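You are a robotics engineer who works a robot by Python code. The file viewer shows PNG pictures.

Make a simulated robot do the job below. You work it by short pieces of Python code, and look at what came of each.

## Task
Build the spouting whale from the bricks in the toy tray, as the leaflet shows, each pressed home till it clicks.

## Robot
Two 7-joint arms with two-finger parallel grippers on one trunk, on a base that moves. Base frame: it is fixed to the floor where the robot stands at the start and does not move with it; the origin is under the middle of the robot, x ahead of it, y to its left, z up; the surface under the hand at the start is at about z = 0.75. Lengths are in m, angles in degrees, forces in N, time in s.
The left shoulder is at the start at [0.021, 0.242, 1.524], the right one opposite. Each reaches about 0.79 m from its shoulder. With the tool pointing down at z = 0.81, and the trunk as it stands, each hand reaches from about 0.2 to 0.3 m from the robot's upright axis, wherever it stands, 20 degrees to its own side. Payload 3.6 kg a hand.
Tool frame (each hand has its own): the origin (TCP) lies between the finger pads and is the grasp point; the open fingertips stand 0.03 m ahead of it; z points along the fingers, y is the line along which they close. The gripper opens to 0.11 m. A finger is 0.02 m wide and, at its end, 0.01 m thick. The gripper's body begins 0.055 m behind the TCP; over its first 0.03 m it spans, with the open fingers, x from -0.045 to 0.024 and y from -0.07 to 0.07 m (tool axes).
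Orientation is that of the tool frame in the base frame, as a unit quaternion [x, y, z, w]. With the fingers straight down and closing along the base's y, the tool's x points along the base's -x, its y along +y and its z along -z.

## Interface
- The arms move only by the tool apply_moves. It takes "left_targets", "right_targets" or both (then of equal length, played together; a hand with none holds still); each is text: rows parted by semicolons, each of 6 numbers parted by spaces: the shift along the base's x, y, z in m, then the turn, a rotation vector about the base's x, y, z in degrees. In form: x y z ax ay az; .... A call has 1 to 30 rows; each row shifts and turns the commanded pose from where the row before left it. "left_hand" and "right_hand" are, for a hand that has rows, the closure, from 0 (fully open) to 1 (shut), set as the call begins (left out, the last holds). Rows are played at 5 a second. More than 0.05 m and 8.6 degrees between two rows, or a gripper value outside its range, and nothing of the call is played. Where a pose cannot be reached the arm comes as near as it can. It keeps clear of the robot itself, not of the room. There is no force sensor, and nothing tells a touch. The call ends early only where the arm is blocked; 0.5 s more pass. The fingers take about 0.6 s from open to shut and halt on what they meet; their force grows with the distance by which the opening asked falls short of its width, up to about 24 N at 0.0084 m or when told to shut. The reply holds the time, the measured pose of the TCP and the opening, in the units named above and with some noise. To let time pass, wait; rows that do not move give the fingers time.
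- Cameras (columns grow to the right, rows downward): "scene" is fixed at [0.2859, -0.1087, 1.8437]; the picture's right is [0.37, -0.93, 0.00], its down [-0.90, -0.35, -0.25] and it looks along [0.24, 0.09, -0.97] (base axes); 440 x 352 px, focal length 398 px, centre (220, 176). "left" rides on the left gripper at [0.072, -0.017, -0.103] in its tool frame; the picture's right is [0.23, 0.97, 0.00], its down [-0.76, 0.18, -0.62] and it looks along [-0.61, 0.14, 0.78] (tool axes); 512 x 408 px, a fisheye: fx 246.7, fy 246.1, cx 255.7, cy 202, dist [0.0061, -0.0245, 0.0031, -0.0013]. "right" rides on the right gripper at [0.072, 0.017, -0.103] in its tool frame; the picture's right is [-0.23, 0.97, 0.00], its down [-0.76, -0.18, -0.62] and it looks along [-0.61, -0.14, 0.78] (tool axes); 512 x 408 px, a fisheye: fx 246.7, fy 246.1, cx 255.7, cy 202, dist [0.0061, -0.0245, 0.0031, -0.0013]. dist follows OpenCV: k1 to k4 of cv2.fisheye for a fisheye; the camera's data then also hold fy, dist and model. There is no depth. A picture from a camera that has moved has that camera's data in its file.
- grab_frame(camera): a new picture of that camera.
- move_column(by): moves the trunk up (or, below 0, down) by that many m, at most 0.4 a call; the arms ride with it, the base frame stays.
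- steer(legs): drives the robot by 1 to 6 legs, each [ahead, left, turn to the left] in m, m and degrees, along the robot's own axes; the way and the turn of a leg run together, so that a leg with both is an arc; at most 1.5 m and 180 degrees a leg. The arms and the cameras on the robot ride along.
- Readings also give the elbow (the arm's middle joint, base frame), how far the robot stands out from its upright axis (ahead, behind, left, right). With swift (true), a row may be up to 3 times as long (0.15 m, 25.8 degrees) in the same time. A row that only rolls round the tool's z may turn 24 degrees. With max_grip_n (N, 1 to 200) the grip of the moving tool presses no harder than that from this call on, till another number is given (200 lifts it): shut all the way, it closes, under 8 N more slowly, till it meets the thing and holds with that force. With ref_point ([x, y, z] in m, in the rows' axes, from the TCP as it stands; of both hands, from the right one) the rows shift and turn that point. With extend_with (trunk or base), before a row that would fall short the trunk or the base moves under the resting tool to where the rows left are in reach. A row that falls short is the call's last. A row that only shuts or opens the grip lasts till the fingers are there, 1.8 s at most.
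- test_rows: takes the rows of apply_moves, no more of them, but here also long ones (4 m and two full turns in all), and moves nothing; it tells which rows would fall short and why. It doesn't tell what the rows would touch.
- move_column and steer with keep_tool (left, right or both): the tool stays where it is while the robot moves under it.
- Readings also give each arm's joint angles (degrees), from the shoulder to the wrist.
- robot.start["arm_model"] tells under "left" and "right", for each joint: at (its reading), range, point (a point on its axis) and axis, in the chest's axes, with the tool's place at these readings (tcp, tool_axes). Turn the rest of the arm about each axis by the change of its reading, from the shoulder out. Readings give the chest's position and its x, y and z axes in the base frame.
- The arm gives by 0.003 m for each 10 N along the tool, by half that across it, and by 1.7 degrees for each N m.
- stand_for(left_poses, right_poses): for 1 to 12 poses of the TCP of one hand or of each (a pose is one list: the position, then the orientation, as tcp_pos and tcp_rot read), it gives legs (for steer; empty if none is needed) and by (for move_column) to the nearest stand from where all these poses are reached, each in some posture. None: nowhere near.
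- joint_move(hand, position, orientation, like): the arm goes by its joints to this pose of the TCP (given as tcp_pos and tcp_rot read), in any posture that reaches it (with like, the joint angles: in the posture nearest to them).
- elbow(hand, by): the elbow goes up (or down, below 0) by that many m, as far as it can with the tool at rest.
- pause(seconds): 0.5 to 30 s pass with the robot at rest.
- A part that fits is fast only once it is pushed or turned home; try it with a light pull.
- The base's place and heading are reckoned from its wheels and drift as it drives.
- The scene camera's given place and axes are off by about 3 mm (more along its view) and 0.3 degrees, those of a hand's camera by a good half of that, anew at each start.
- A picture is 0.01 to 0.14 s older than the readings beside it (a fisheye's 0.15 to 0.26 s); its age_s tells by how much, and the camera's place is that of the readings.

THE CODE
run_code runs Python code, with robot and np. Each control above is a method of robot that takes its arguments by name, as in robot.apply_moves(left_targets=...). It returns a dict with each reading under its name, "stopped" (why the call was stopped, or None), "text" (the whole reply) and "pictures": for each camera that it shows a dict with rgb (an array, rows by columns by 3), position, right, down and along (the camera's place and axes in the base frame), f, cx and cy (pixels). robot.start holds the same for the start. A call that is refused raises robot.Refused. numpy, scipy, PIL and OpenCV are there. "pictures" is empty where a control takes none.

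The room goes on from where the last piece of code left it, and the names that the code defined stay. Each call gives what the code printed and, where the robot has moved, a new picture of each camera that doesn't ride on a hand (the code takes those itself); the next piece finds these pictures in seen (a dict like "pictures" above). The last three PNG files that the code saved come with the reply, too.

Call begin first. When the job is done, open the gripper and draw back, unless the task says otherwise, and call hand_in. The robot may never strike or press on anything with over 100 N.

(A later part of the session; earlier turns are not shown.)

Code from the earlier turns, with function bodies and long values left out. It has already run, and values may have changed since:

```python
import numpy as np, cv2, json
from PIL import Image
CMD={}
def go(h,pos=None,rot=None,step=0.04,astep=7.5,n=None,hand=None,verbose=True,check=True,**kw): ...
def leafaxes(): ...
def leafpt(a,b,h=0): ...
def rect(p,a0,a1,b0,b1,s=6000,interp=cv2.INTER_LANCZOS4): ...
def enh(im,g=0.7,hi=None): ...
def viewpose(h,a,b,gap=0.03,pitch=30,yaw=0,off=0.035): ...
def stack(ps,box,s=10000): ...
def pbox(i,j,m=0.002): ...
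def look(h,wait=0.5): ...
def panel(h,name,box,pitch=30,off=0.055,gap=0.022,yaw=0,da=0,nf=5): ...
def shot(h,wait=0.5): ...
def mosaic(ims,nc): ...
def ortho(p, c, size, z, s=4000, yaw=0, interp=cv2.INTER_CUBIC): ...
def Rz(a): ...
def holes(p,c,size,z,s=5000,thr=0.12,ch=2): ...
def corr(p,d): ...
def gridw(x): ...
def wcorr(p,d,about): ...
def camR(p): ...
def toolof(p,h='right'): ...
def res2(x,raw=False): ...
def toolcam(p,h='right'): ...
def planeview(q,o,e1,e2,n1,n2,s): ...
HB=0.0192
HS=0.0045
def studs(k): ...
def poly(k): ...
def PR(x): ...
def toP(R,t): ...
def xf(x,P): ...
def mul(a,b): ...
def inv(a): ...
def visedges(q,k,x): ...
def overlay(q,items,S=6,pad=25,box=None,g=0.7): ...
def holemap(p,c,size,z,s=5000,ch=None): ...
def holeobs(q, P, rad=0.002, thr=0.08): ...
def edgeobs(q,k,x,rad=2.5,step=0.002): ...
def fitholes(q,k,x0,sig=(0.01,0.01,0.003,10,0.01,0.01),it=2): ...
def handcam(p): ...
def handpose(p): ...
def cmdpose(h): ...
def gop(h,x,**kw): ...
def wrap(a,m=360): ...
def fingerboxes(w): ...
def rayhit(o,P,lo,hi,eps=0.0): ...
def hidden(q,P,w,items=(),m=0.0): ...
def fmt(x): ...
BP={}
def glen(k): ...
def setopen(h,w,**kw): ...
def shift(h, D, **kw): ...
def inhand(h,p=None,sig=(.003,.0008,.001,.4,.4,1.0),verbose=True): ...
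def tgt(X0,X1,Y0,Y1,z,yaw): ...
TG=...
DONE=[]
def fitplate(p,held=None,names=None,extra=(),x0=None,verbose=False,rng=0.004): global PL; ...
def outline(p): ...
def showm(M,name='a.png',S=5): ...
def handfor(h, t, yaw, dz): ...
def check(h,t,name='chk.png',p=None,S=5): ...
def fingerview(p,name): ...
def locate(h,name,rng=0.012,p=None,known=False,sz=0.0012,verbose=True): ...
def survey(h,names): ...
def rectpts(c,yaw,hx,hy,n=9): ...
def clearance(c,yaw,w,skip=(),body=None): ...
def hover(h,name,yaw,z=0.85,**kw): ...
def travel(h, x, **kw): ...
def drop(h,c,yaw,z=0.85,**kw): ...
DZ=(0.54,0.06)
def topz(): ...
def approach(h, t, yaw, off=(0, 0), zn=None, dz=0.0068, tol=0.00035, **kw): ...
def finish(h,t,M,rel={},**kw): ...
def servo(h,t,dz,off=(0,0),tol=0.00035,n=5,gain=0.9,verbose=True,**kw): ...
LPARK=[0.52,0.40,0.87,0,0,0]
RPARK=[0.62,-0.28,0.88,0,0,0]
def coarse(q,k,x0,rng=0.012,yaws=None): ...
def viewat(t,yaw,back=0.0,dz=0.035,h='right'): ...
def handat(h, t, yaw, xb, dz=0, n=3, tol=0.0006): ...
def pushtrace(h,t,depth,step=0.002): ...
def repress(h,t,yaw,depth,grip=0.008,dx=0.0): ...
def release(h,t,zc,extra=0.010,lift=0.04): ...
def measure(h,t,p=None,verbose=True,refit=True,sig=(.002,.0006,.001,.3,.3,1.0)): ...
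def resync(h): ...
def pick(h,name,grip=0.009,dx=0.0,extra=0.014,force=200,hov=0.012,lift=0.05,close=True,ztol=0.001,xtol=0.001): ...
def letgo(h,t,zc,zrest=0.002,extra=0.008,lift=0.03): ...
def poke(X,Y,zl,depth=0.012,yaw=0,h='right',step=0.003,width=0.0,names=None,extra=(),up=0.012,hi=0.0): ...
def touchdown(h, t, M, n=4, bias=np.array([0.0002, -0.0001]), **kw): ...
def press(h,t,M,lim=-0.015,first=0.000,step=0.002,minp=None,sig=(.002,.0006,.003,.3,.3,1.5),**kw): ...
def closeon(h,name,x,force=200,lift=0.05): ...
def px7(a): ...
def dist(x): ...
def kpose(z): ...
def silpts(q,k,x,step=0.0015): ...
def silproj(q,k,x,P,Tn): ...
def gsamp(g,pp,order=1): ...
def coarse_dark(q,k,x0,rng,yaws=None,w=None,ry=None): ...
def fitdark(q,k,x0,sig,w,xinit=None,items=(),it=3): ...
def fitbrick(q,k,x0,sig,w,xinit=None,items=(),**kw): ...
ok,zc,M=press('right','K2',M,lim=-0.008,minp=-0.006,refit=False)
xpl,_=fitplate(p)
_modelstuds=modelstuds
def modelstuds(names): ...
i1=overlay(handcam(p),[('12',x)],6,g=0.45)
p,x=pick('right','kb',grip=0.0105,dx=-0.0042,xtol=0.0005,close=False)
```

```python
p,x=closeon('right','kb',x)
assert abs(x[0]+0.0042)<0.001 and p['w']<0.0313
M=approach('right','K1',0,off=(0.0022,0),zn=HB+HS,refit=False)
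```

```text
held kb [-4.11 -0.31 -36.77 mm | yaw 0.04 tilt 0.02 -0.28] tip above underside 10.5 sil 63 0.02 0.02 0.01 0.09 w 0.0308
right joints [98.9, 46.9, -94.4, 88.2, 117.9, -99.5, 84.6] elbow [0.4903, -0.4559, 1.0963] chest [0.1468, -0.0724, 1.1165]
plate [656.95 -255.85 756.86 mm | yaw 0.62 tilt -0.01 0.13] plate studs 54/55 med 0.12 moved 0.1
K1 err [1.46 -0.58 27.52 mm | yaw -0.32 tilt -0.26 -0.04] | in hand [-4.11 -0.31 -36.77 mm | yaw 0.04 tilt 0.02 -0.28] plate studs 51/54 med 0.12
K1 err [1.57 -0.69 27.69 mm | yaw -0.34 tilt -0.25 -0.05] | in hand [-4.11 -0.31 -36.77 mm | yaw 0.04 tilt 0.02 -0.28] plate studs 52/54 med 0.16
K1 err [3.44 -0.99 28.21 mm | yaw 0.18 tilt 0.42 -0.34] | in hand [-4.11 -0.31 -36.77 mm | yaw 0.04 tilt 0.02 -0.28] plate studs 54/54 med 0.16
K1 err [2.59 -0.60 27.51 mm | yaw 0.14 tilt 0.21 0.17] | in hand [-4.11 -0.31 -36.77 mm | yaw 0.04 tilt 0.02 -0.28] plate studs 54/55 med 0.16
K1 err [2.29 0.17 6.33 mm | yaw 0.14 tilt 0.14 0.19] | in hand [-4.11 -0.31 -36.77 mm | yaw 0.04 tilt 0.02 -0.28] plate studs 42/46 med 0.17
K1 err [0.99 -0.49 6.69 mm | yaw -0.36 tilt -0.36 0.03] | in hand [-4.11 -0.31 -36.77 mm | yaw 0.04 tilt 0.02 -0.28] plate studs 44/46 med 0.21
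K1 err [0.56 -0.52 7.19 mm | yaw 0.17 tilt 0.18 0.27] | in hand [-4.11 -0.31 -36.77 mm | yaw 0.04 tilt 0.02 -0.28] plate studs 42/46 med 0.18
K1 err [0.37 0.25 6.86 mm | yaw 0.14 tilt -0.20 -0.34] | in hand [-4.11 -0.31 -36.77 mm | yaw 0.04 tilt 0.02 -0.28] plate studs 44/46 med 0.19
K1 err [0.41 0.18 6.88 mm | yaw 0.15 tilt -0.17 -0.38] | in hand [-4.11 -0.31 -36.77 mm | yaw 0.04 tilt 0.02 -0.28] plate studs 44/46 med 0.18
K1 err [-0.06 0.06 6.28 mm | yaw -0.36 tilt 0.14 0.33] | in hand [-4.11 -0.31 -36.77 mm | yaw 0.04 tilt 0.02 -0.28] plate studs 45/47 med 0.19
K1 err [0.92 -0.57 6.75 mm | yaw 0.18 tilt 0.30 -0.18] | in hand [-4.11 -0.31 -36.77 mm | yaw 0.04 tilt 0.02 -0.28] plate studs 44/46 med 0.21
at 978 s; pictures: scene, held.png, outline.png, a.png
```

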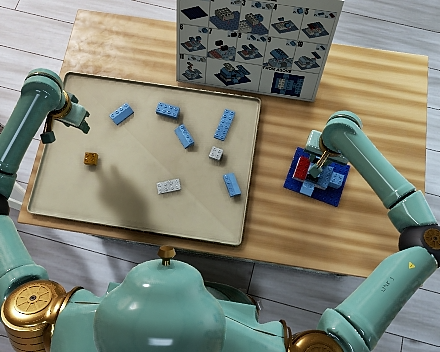

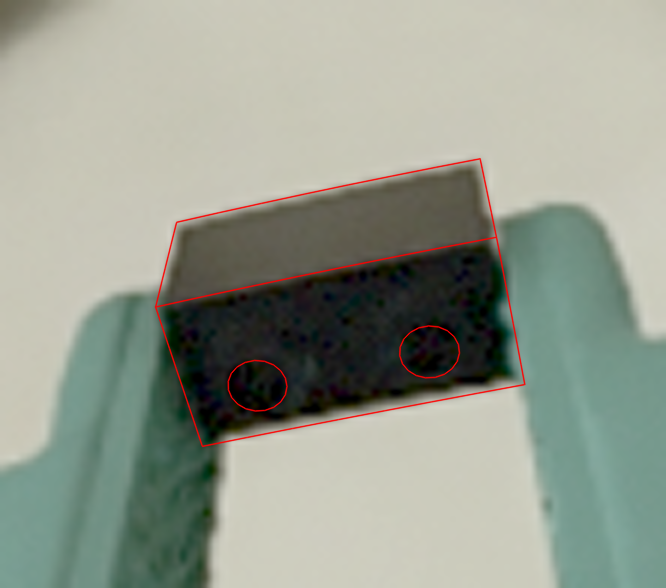

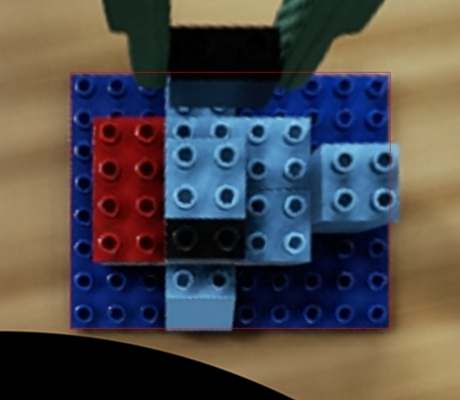

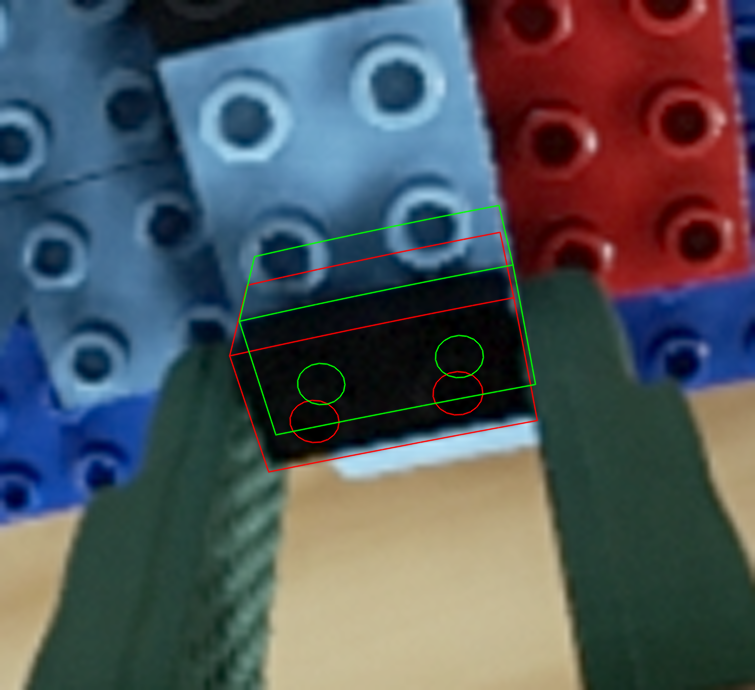

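```python
ok,zc,M=press('right','K1',M,lim=-0.008,minp=-0.006,refit=False)
assert ok
letgo('right','K1',zc,zrest=-0.002)
poke(4,5.65,7,depth=0.008,step=0.002,extra=['K1'],hi=0.002)
DONE.append('K1')
go('right',np.r_[CMD['right'][0][:2],0.87]); setopen('right',0.078)
p=shot('right'); xpl,_=fitplate(p); Image.fromarray(overlay(handcam(p),[('12',mul(xpl,TG['K1'][1]))],6,40,g=0.5)).save('c.png')
```

```text
touch cmd 2.2 [0.49 -1.06 3.64 mm | yaw 0.16 tilt 0.32 -0.04]
touch cmd 2.2 [0.35 -0.21 2.60 mm | yaw 0.12 tilt 0.19 -0.13]
cmd 0.0 err [0.38 -0.19 2.06 mm | yaw 0.04 tilt 0.19 -0.03] seat z -38.83 held x -4.11 z -36.77 tilt -0.3
cmd -2.0 err [0.38 -0.22 -0.00 mm | yaw 0.02 tilt 0.22 -0.02] seat z -36.77 held x -4.11 z -36.77 tilt -0.3
cmd -4.0 err [0.36 -0.20 -0.39 mm | yaw 0.02 tilt 0.15 -0.05] seat z -36.38 held x -4.11 z -36.77 tilt -0.3
cmd -6.0 err [0.37 -0.23 -0.45 mm | yaw 0.01 tilt 0.09 -0.08] seat z -36.32 held x -4.11 z -36.77 tilt -0.3
poke 4 5.65 tip over seated stud top (cmd:mm) -1:0.00 -3:-0.03 -5:-0.12 -7:-0.11 -8:-0.18 | back at -3: -0.08 xy [0.2 0.6]
right at [ 0.6842 -0.2395  0.8698] err mm [ 1.1 -2.1 -0.2] deg [ 0.02 -0.06 -0.59] w 0.0 t 999.0
at 1000 s; pictures: scene, a.png, c.png
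```

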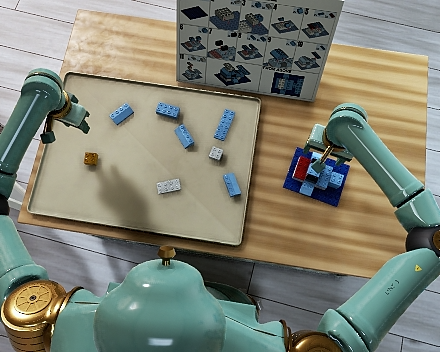

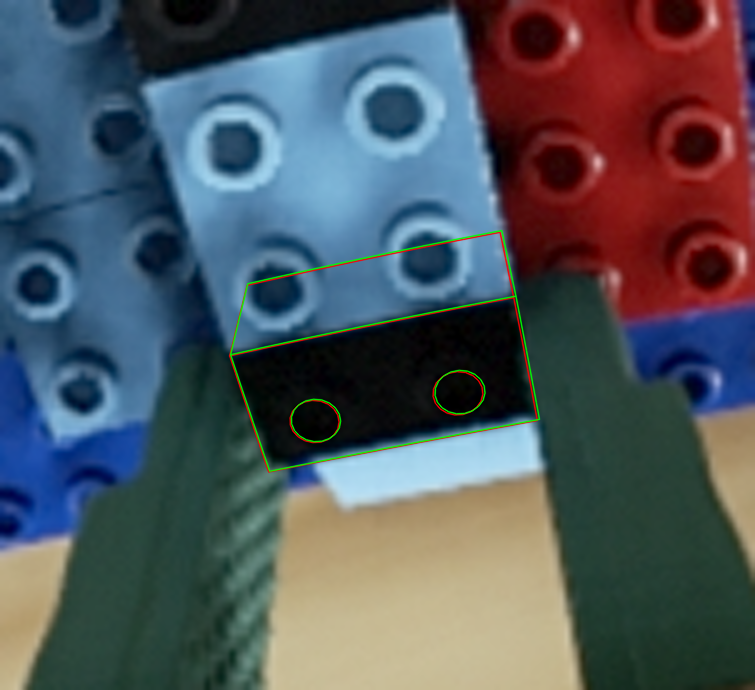

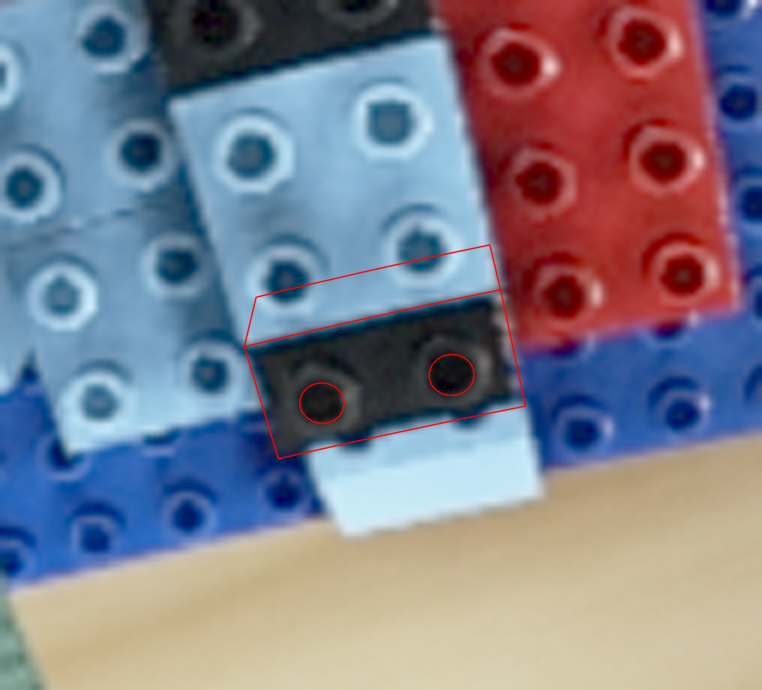

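```python
travel('right',RPARK)
hover('left','b24',5,z=0.84)
p,x=pick('left','b24')
p,x=drop('left',DZ,0)
travel('left',LPARK)
hover('right','b24',0,z=0.84)
p,x=pick('right','b24',grip=0.008)
assert abs(x[0])<0.002 and 0.062<p['w']<0.0635
M=approach('right','B',90,off=(0,0.0018),zn=HB+HS)
```

```text
right joints [100.3, 59.7, -94.6, 107.0, 118.1, -101.5, 91.9] elbow [0.4508, -0.5109, 1.1034] chest [0.1455, -0.0709, 1.1158]
hover b24 yaw 4.9 clear [(np.float64(21.6), 's24b'), (np.float64(50.9), 's24a'), (np.float64(57.6), 'rim')]
left joints [79.8, 8.4, -48.5, 45.0, 87.8, -120.0, 57.7] elbow [0.3955, 0.2556, 1.0119] chest [0.1462, -0.0724, 1.1166]
  pick b24 [-0.39 0.38 -59.87 mm | yaw 0.36 tilt -0.34 0.42]
  pick b24 [0.50 -0.84 -41.19 mm | yaw -0.03 tilt -0.18 0.40]
  pick b24 [-0.21 0.12 -35.11 mm | yaw -0.06 tilt -0.32 0.33]
held b24 [0.40 0.52 -35.12 mm | yaw 0.04 tilt -0.07 0.10] tip above underside 8.8 holes 8/8 0.09 edges 112 0.17 w 0.0627
drop clear [(np.float64(21.2), 's24c'), (np.float64(23.1), 'wp'), (np.float64(37.3), 'w22')]
left joints [71.9, 14.5, -64.5, 95.7, 112.1, -137.1, 108.5] elbow [0.3647, 0.279, 0.9688] chest [0.1463, -0.0726, 1.1166]
b24 in hand frame [-1.16 4.02 -95.38 mm | yaw -0.08 tilt 0.10 0.32] world [539.04 62.36 755.10 mm | yaw -0.52 tilt -0.03 -0.02] holes 8/8 0.09 edges 130 0.19 score 0.85
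left joints [60.4, 46.8, -33.6, 87.4, 113.4, -139.3, 61.8] elbow [0.2418, 0.4204, 0.9785] chest [0.1455, -0.072, 1.1149]
hover b24 yaw -0.5 clear [(np.float64(22.8), 's24c'), (np.float64(23.6), 'wp'), (np.float64(45.0), 'w22')]
right joints [97.8, 3.4, -98.9, 82.4, 115.4, -96.3, 122.4] elbow [0.5217, -0.2258, 1.0829] chest [0.1455, -0.072, 1.1149]
  pick b24 [2.19 3.72 -62.74 mm | yaw 0.33 tilt 0.12 0.20]
  pick b24 [-0.83 -0.57 -37.79 mm | yaw 0.22 tilt 0.10 0.17]
  pick b24 [-0.24 -0.43 -34.13 mm | yaw -0.25 tilt 0.01 0.16]
held b24 [0.65 -0.30 -34.03 mm | yaw -0.14 tilt -0.00 -0.14] tip above underside 7.7 holes 8/8 0.13 edges 113 0.17 w 0.0629
right joints [87.2, 45.2, -78.4, 94.9, 115.5, -111.3, 6.8] elbow [0.4877, -0.4479, 1.0539] chest [0.1457, -0.0718, 1.1143]
plate [656.07 -253.85 757.59 mm | yaw 0.90 tilt -0.08 0.11] plate studs 30/31 med 0.16 moved 1.5
B err [0.43 0.41 28.64 mm | yaw -0.75 tilt -0.09 -0.29] | in hand [0.33 -0.42 -33.70 mm | yaw -0.20 tilt 0.18 -0.16] plate studs 28/29 med 0.24
B err [1.98 0.19 27.82 mm | yaw 0.16 tilt -0.15 0.12] | in hand [0.33 -0.42 -33.71 mm | yaw -0.18 tilt 0.19 -0.16] plate studs 28/28 med 0.21
B err [1.61 -0.25 6.69 mm | yaw 0.05 tilt -0.29 0.17] | in hand [0.30 -0.45 -33.72 mm | yaw -0.23 tilt 0.09 -0.09] plate studs 25/26 med 0.19
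B err [0.57 -0.24 7.03 mm | yaw 0.03 tilt -0.14 -0.19] | in hand [0.26 -0.46 -33.69 mm | yaw -0.24 tilt 0.08 -0.04] plate studs 24/26 med 0.22
at 1041 s; pictures: scene, held.png, outline.png, a.png
```

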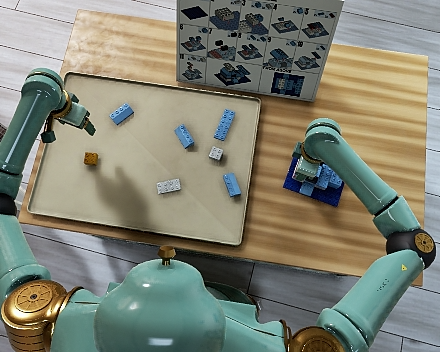

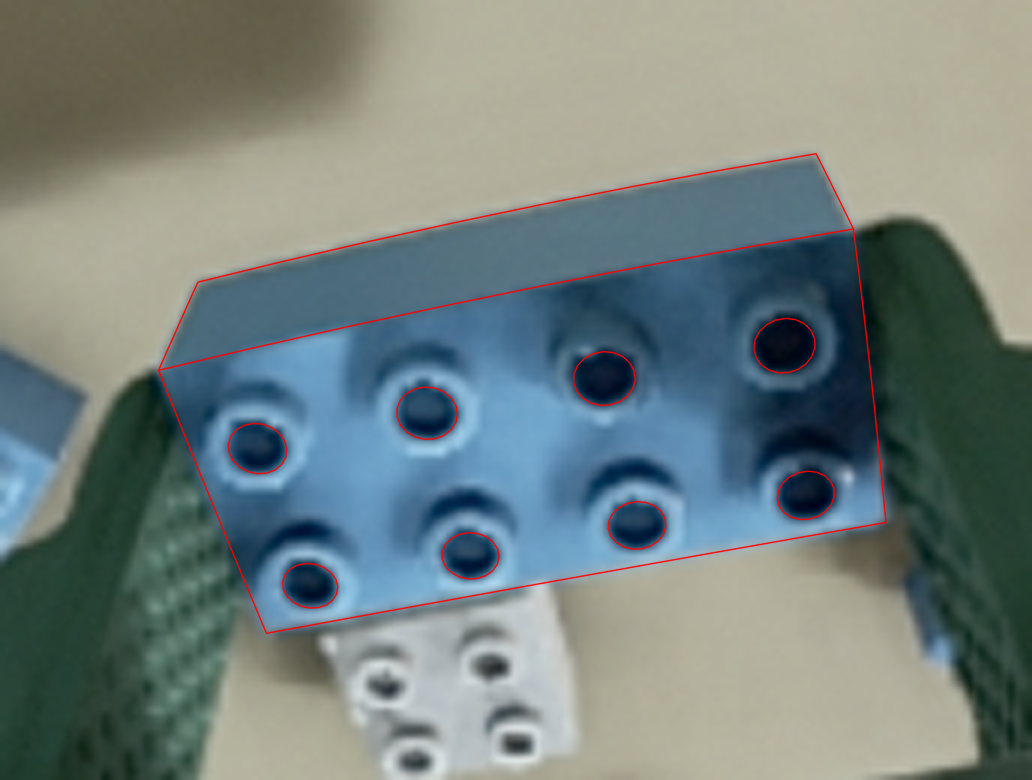

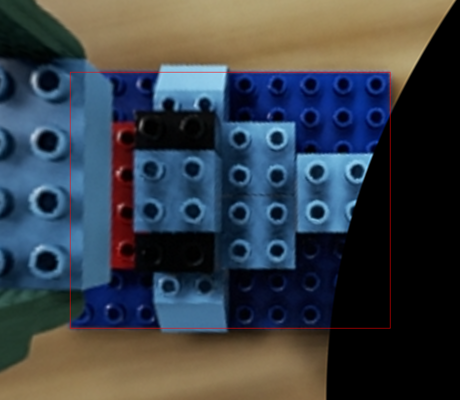

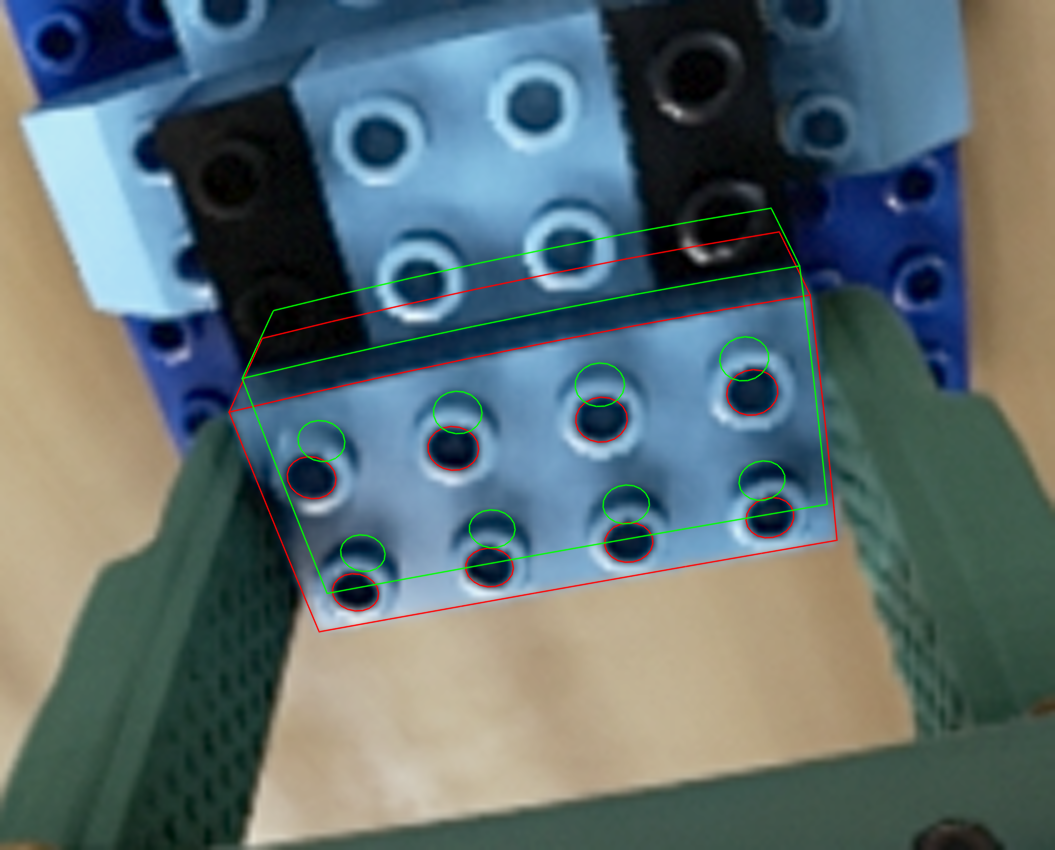

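```python
ok,zc,M=finish('right','B',M); assert ok
go('right',np.r_[CMD['right'][0][:2],0.88]); resync('right')
hover('right','s24c',131,z=0.84)
p,x=pick('right','s24c',grip=0.007)
```

```text
touch cmd 2.2 [0.25 -0.37 3.16 mm | yaw -0.11 tilt -0.15 -0.14]
cmd 0.0 err [0.24 -0.35 2.86 mm | yaw -0.16 tilt -0.30 -0.13] seat z -36.60 held x 0.27 z -33.74 tilt 0.0
cmd -2.0 err [0.27 -0.38 2.61 mm | yaw -0.20 tilt -0.29 -0.11] seat z -36.35 held x 0.29 z -33.74 tilt 0.0
cmd -4.0 err [0.27 -0.41 2.46 mm | yaw -0.24 tilt -0.45 -0.15] seat z -36.20 held x 0.28 z -33.74 tilt 0.0
cmd -6.0 err [0.25 -0.40 2.35 mm | yaw -0.24 tilt -0.48 -0.15] seat z -36.09 held x 0.27 z -33.75 tilt 0.1
cmd -8.0 err [0.23 -0.41 1.97 mm | yaw -0.25 tilt -0.55 -0.10] seat z -35.69 held x 0.24 z -33.72 tilt 0.1
cmd -10.0 err [0.10 -0.35 -0.47 mm | yaw -0.16 tilt -0.44 -0.06] seat z -33.05 held x 0.11 z -33.52 tilt 0.1
cmd -12.0 err [0.10 -0.37 -0.41 mm | yaw -0.19 tilt -0.47 -0.10] seat z -33.08 held x 0.09 z -33.50 tilt 0.1
check B [-0.03 -0.10 -0.11 mm | yaw 0.06 tilt -0.07 -0.11] holes 8/8 0.08 edges 104 0.24 plate studs 33/33 med 0.19
right at [ 0.6562 -0.2075  0.8811] err mm [ 0.7 -3.2  1.1] deg [ 0.15 -0.04 -0.52] w 0.0739 t 1053.2
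resync [ 0.3 -2.1  0.5]
hover s24c yaw 131.5 clear [(np.float64(13.4), 'rim'), (np.float64(29.1), 'w22'), (np.float64(84.3), 'p26')]
right joints [84.0, 21.9, -82.5, 101.4, 111.4, -115.1, -2.5] elbow [0.5164, -0.328, 1.0228] chest [0.1471, -0.0708, 1.1163]
  pick s24c [-0.10 -0.64 -61.60 mm | yaw 179.96 tilt -0.02 0.40]
  pick s24c [0.94 -0.31 -38.07 mm | yaw -179.99 tilt -0.00 0.42]
  pick s24c [-0.22 -0.50 -33.32 mm | yaw 180.00 tilt 0.01 0.32]
held s24c [0.13 -0.50 -33.60 mm | yaw 179.94 tilt 0.09 -0.06] tip above underside 7.3 holes 4/4 0.16 edges 122 0.23 w 0.0629
at 1064 s; pictures: scene, a.png, chk.png, held.png
```

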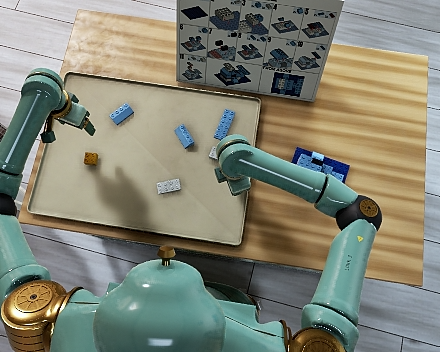

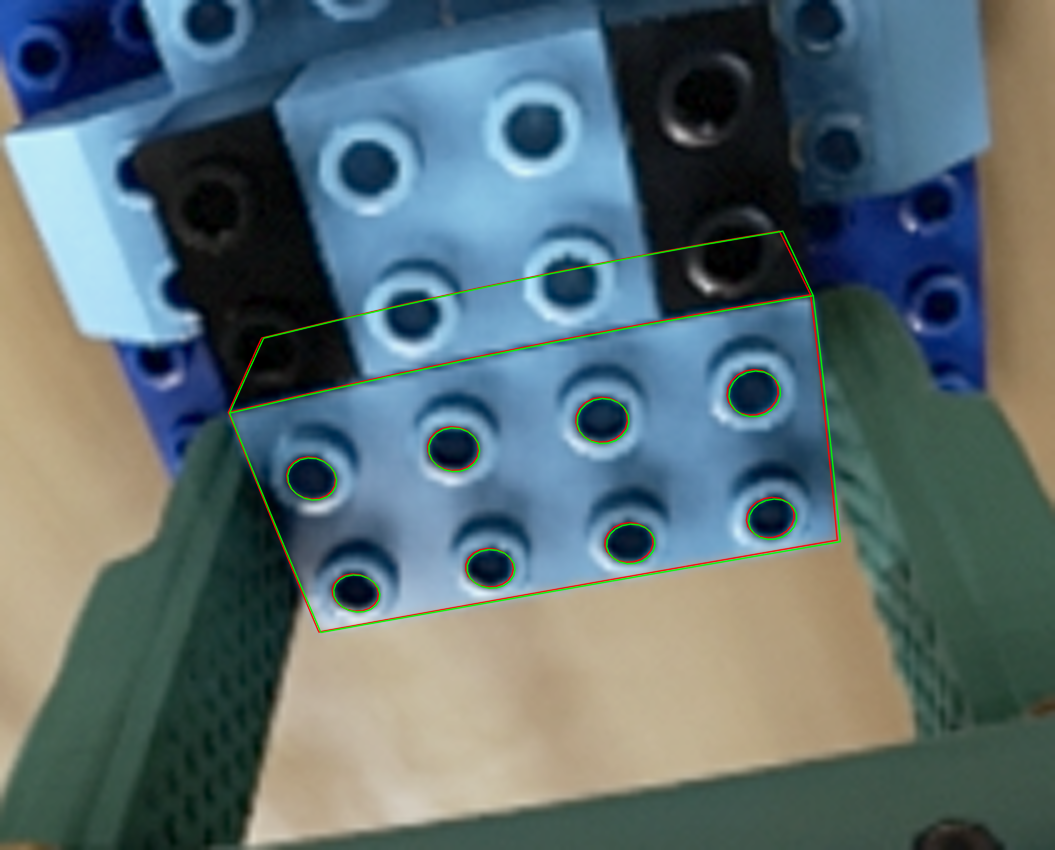

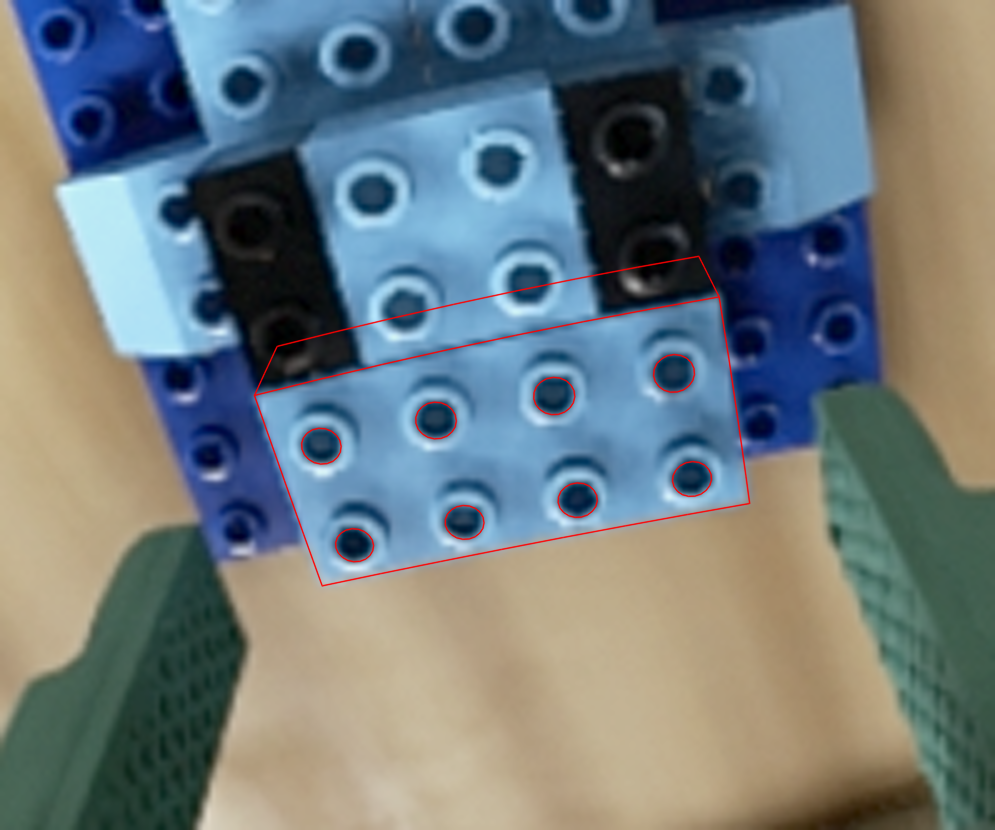

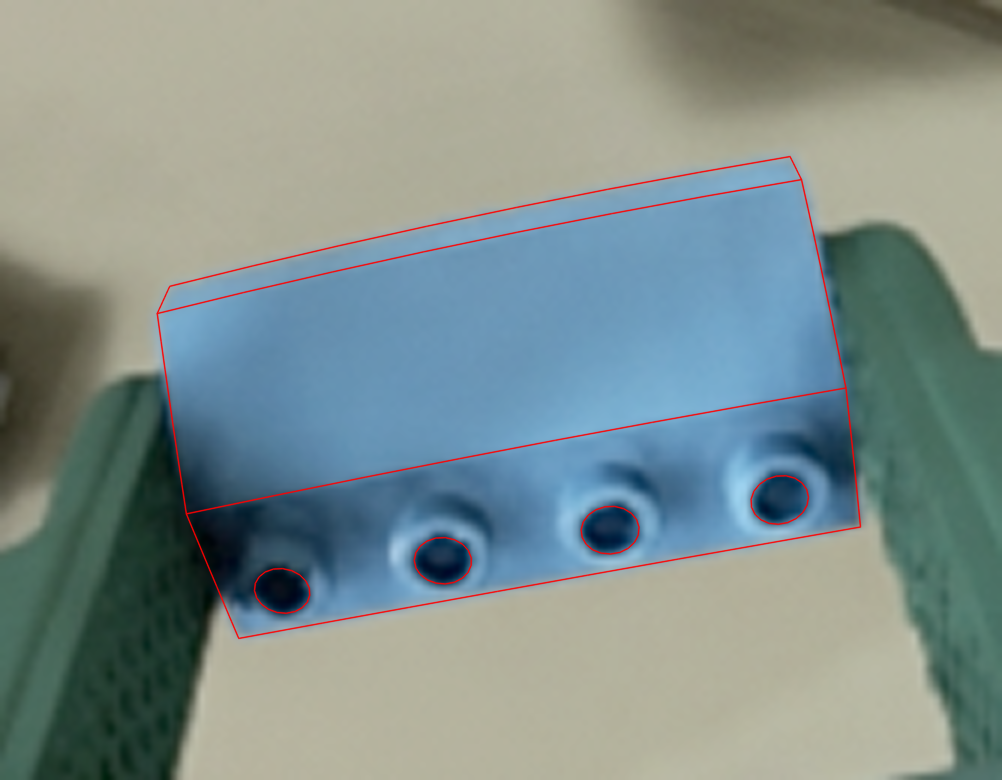

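```python
M=approach('right','S1',90,off=(0,-0.0014),zn=HB+HS,dz=0.0155)
```

```text
right joints [84.9, 53.5, -75.7, 96.4, 115.5, -110.9, 0.0] elbow [0.4653, -0.489, 1.0583] chest [0.147, -0.0706, 1.1164]
plate [656.91 -252.98 757.24 mm | yaw 0.91 tilt 0.06 0.03] plate studs 38/39 med 0.18 moved 1.4
S1 err [-0.83 -0.20 29.12 mm | yaw -0.56 tilt -0.08 -0.15] | in hand [-0.25 -0.43 -32.85 mm | yaw 179.98 tilt 0.09 -0.23] plate studs 34/34 med 0.18
S1 err [-0.36 -0.27 28.32 mm | yaw -0.06 tilt -0.08 -0.03] | in hand [-0.25 -0.43 -32.88 mm | yaw 179.97 tilt 0.09 -0.14] plate studs 34/34 med 0.17
S1 err [-0.51 0.14 27.65 mm | yaw -0.06 tilt -0.03 -0.04] | in hand [-0.24 -0.43 -32.88 mm | yaw 179.97 tilt 0.09 -0.17] plate studs 32/34 med 0.21
S1 err [-0.55 0.16 27.71 mm | yaw -0.05 tilt -0.06 -0.02] | in hand [-0.26 -0.43 -32.86 mm | yaw 179.97 tilt 0.09 -0.14] plate studs 33/34 med 0.21
S1 err [-1.77 0.24 28.12 mm | yaw -0.07 tilt -0.07 -0.17] | in hand [-0.20 -0.43 -32.89 mm | yaw 179.96 tilt 0.08 -0.27] plate studs 34/34 med 0.15
S1 err [-1.54 -0.27 27.47 mm | yaw -0.05 tilt -0.03 -0.05] | in hand [-0.22 -0.43 -32.89 mm | yaw 179.98 tilt 0.09 -0.21] plate studs 33/34 med 0.14
S1 err [-0.91 -0.49 14.86 mm | yaw 0.33 tilt -0.03 0.12] | in hand [-0.24 -0.43 -32.92 mm | yaw 179.93 tilt 0.08 -0.03] plate studs 27/29 med 0.16
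S1 err [-0.25 -0.47 14.89 mm | yaw -0.18 tilt 0.01 0.08] | in hand [-0.23 -0.44 -32.91 mm | yaw 179.94 tilt 0.08 -0.13] plate studs 29/29 med 0.18
S1 err [-0.07 -0.72 16.18 mm | yaw -0.14 tilt 0.02 0.12] | in hand [-0.28 -0.42 -32.88 mm | yaw 179.94 tilt 0.12 -0.01] plate studs 30/30 med 0.19
S1 err [-0.25 -0.32 15.37 mm | yaw 0.32 tilt 0.06 0.23] | in hand [-0.27 -0.43 -32.92 mm | yaw 179.93 tilt 0.09 0.02] plate studs 29/29 med 0.12
S1 err [0.40 0.50 15.90 mm | yaw -0.14 tilt 0.13 0.17] | in hand [-0.26 -0.43 -32.94 mm | yaw 179.93 tilt 0.12 0.05] plate studs 29/29 med 0.18
S1 err [0.83 -0.11 15.25 mm | yaw -0.16 tilt -0.18 -0.59] | in hand [-0.23 -0.44 -32.88 mm | yaw 179.96 tilt 0.08 -0.14] plate studs 28/30 med 0.15
S1 err [0.22 -0.62 15.71 mm | yaw 0.22 tilt -0.09 0.31] | in hand [-0.26 -0.43 -32.90 mm | yaw 179.95 tilt 0.10 -0.01] plate studs 27/29 med 0.18
at 1080 s; pictures: scene, outline.png, a.png
```

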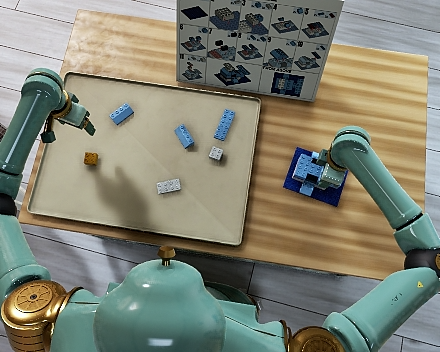

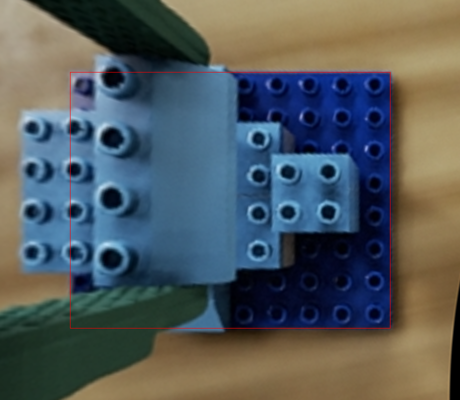

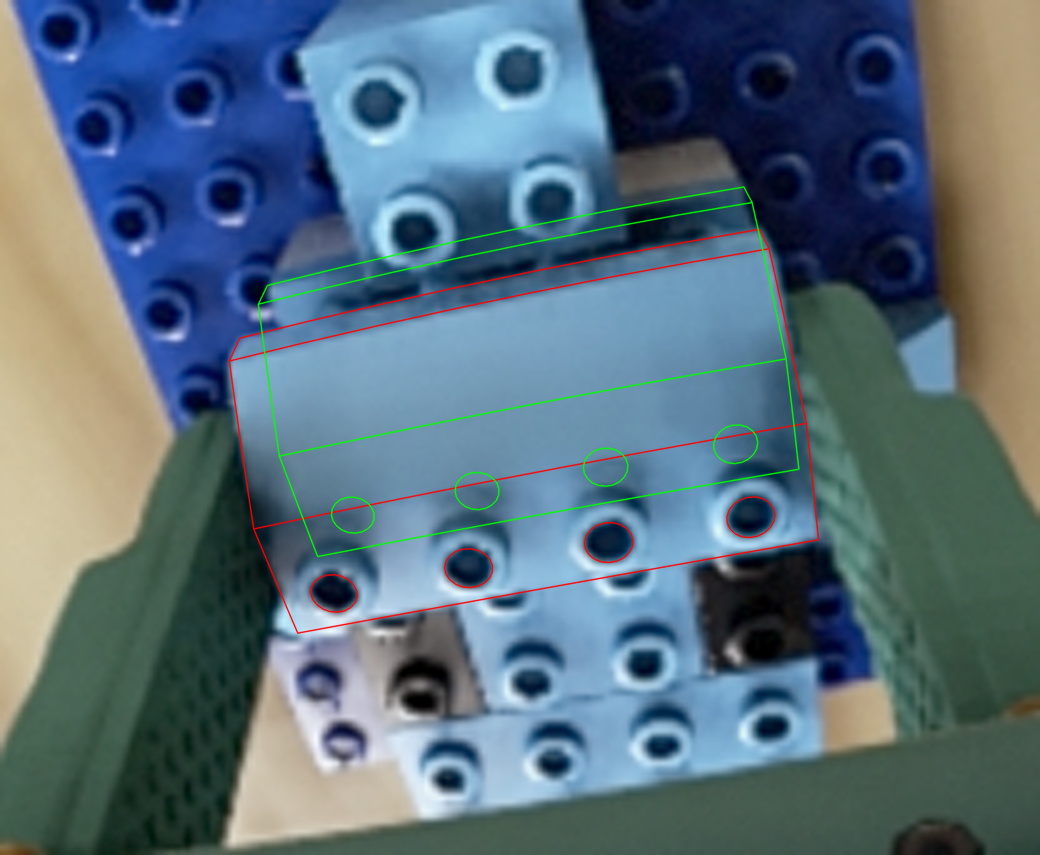

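```python
zc=M['e'][2]
for i in range(8):
    e=M['e']; lag=e[2]-zc
    if e[2]<0.008: break
    if lag>0.0012: D=[0.0006,-(e[1]+0.0002)*0.5,0,-e[3]*0.5,0,0]
    else: D=[0.0004 if e[2]>0.012 else 0,-(e[1]+0.0002)*0.6,-0.0022,-e[3]*0.5,0,0]; zc-=0.0022
    shift('right',np.array(D),verbose=False); print('cmd %.1f'%(zc*1e3),end=' '); M=measure('right','S1')
showm(M)
```

```text
cmd 13.5 S1 err [0.76 0.17 12.79 mm | yaw 0.18 tilt 0.00 0.44] | in hand [-0.23 -0.43 -32.94 mm | yaw 179.93 tilt 0.10 -0.03] plate studs 27/29 med 0.15
cmd 11.3 S1 err [0.69 -0.33 11.27 mm | yaw 0.21 tilt -0.05 0.37] | in hand [-0.25 -0.44 -32.92 mm | yaw 179.98 tilt 0.09 -0.03] plate studs 27/28 med 0.16
cmd 9.1 S1 err [0.59 -0.28 8.58 mm | yaw -0.36 tilt -0.08 0.73] | in hand [-0.41 -0.44 -32.88 mm | yaw 179.89 tilt 0.07 0.43] plate studs 31/31 med 0.17
cmd 6.9 S1 err [0.46 -0.36 6.17 mm | yaw -0.35 tilt -0.04 0.52] | in hand [-0.35 -0.45 -32.86 mm | yaw 179.90 tilt 0.04 0.12] plate studs 30/31 med 0.18
at 1084 s; pictures: scene, a.png
```

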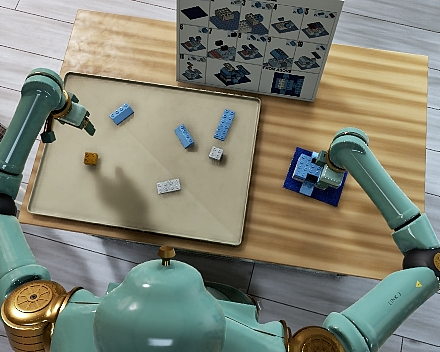

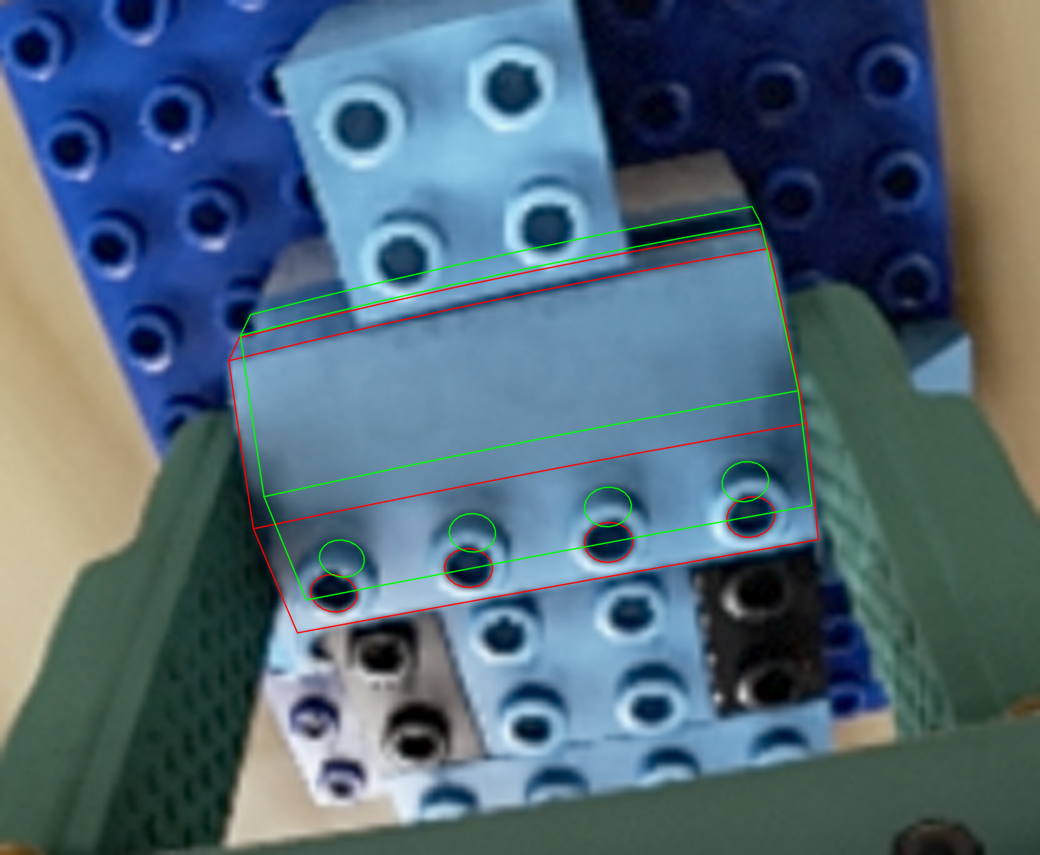

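```python
ok,zc,M=finish('right','S1',M); assert ok
go('right',np.r_[CMD['right'][0][:2],0.88]); travel('right',RPARK)
hover('left','s24b',-38,z=0.84)
p,x=pick('left','s24b',grip=0.007)
p,x=drop('left',DZ,0)
travel('left',LPARK)
hover('right','s24b',180,z=0.84)
p,x=pick('right','s24b',grip=0.007)
```

```text
touch cmd 2.2 [0.53 -0.25 3.20 mm | yaw -0.09 tilt -0.03 0.38]
cmd 0.0 err [0.54 -0.20 2.88 mm | yaw -0.25 tilt -0.23 0.48] seat z -35.79 held x -0.26 z -32.91 tilt -0.0
cmd -2.0 err [0.50 -0.23 2.66 mm | yaw -0.33 tilt -0.28 0.51] seat z -35.55 held x -0.31 z -32.89 tilt 0.1
cmd -4.0 err [0.53 -0.21 2.48 mm | yaw -0.31 tilt -0.33 0.38] seat z -35.37 held x -0.28 z -32.88 tilt 0.0
cmd -6.0 err [0.47 -0.21 2.37 mm | yaw -0.33 tilt -0.40 0.61] seat z -35.23 held x -0.34 z -32.86 tilt 0.2
cmd -8.0 err [0.54 -0.21 2.19 mm | yaw -0.32 tilt -0.47 0.57] seat z -35.09 held x -0.27 z -32.89 tilt 0.0
cmd -10.0 err [0.43 -0.25 -0.30 mm | yaw -0.33 tilt -0.31 0.73] seat z -32.53 held x -0.36 z -32.83 tilt 0.3
cmd -12.0 err [0.41 -0.25 -0.29 mm | yaw -0.35 tilt -0.32 0.71] seat z -32.51 held x -0.40 z -32.81 tilt 0.3
check S1 [-0.02 -0.02 0.16 mm | yaw 0.18 tilt -0.13 -0.73] holes 4/4 0.06 edges 117 0.34 plate studs 40/42 med 0.20
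right at [ 0.6547 -0.2667  0.8786] err mm [-1.9  2.5 -1.4] deg [ 0.45 -0.3  -0.28] w 0.0741 t 1096.5
right joints [94.6, 59.7, -87.7, 107.2, 117.9, -105.6, 94.3] elbow [0.4481, -0.5129, 1.0867] chest [0.1474, -0.0721, 1.1169]
hover s24b yaw -38.0 clear [(np.float64(44.6), 'w22'), (np.float64(62.9), 'p26'), (np.float64(82.3), 'wp')]
left joints [70.2, 10.2, -47.9, 71.6, 98.0, -136.8, 42.5] elbow [0.3665, 0.2623, 0.9628] chest [0.1474, -0.0721, 1.1168]
  pick s24b [0.50 -1.20 -62.16 mm | yaw -179.39 tilt 0.08 0.36]
  pick s24b [-0.91 0.24 -37.22 mm | yaw -179.87 tilt 0.07 0.45]
  pick s24b [-0.09 0.82 -33.18 mm | yaw -179.82 tilt 0.06 0.42]
held s24b [-0.47 0.43 -32.39 mm | yaw 179.94 tilt 0.01 0.65] tip above underside 6.1 holes 4/4 0.50 edges 114 0.22 w 0.0628
drop clear [(np.float64(23.1), 'wp'), (np.float64(37.3), 'w22'), (np.float64(95.3), 'rim')]
left joints [72.3, 14.6, -64.5, 95.6, 112.4, -137.0, 108.3] elbow [0.3654, 0.2783, 0.968] chest [0.1472, -0.0725, 1.1158]
s24b in hand frame [-0.51 -0.28 -95.46 mm | yaw 179.92 tilt 0.07 0.29] world [539.02 60.37 755.51 mm | yaw 179.41 tilt -0.02 -0.01] holes 4/4 0.16 edges 132 0.17 score 0.86
left joints [60.8, 47.7, -34.4, 88.4, 114.7, -139.2, 62.5] elbow [0.2404, 0.4211, 0.9821] chest [0.1459, -0.0717, 1.1157]
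hover s24b yaw 179.4 clear [(np.float64(23.7), 'wp'), (np.float64(45.0), 'w22'), (np.float64(94.9), 'rim')]
right joints [78.7, 1.7, -74.5, 81.3, 107.6, -124.1, -49.2] elbow [0.4957, -0.2192, 0.9952] chest [0.1455, -0.0713, 1.1164]
  pick s24b [0.21 2.63 -60.31 mm | yaw 0.48 tilt 0.14 -0.24]
  pick s24b [-1.33 -1.03 -37.31 mm | yaw 0.04 tilt 0.17 -0.01]
  pick s24b [-0.35 0.63 -32.79 mm | yaw 0.04 tilt 0.22 -0.05]
held s24b [0.41 -0.49 -33.05 mm | yaw 0.08 tilt 0.07 0.06] tip above underside 6.7 holes 4/4 0.68 edges 138 0.19 w 0.063
at 1134 s; pictures: scene, a.png, chk.png, held.png
```

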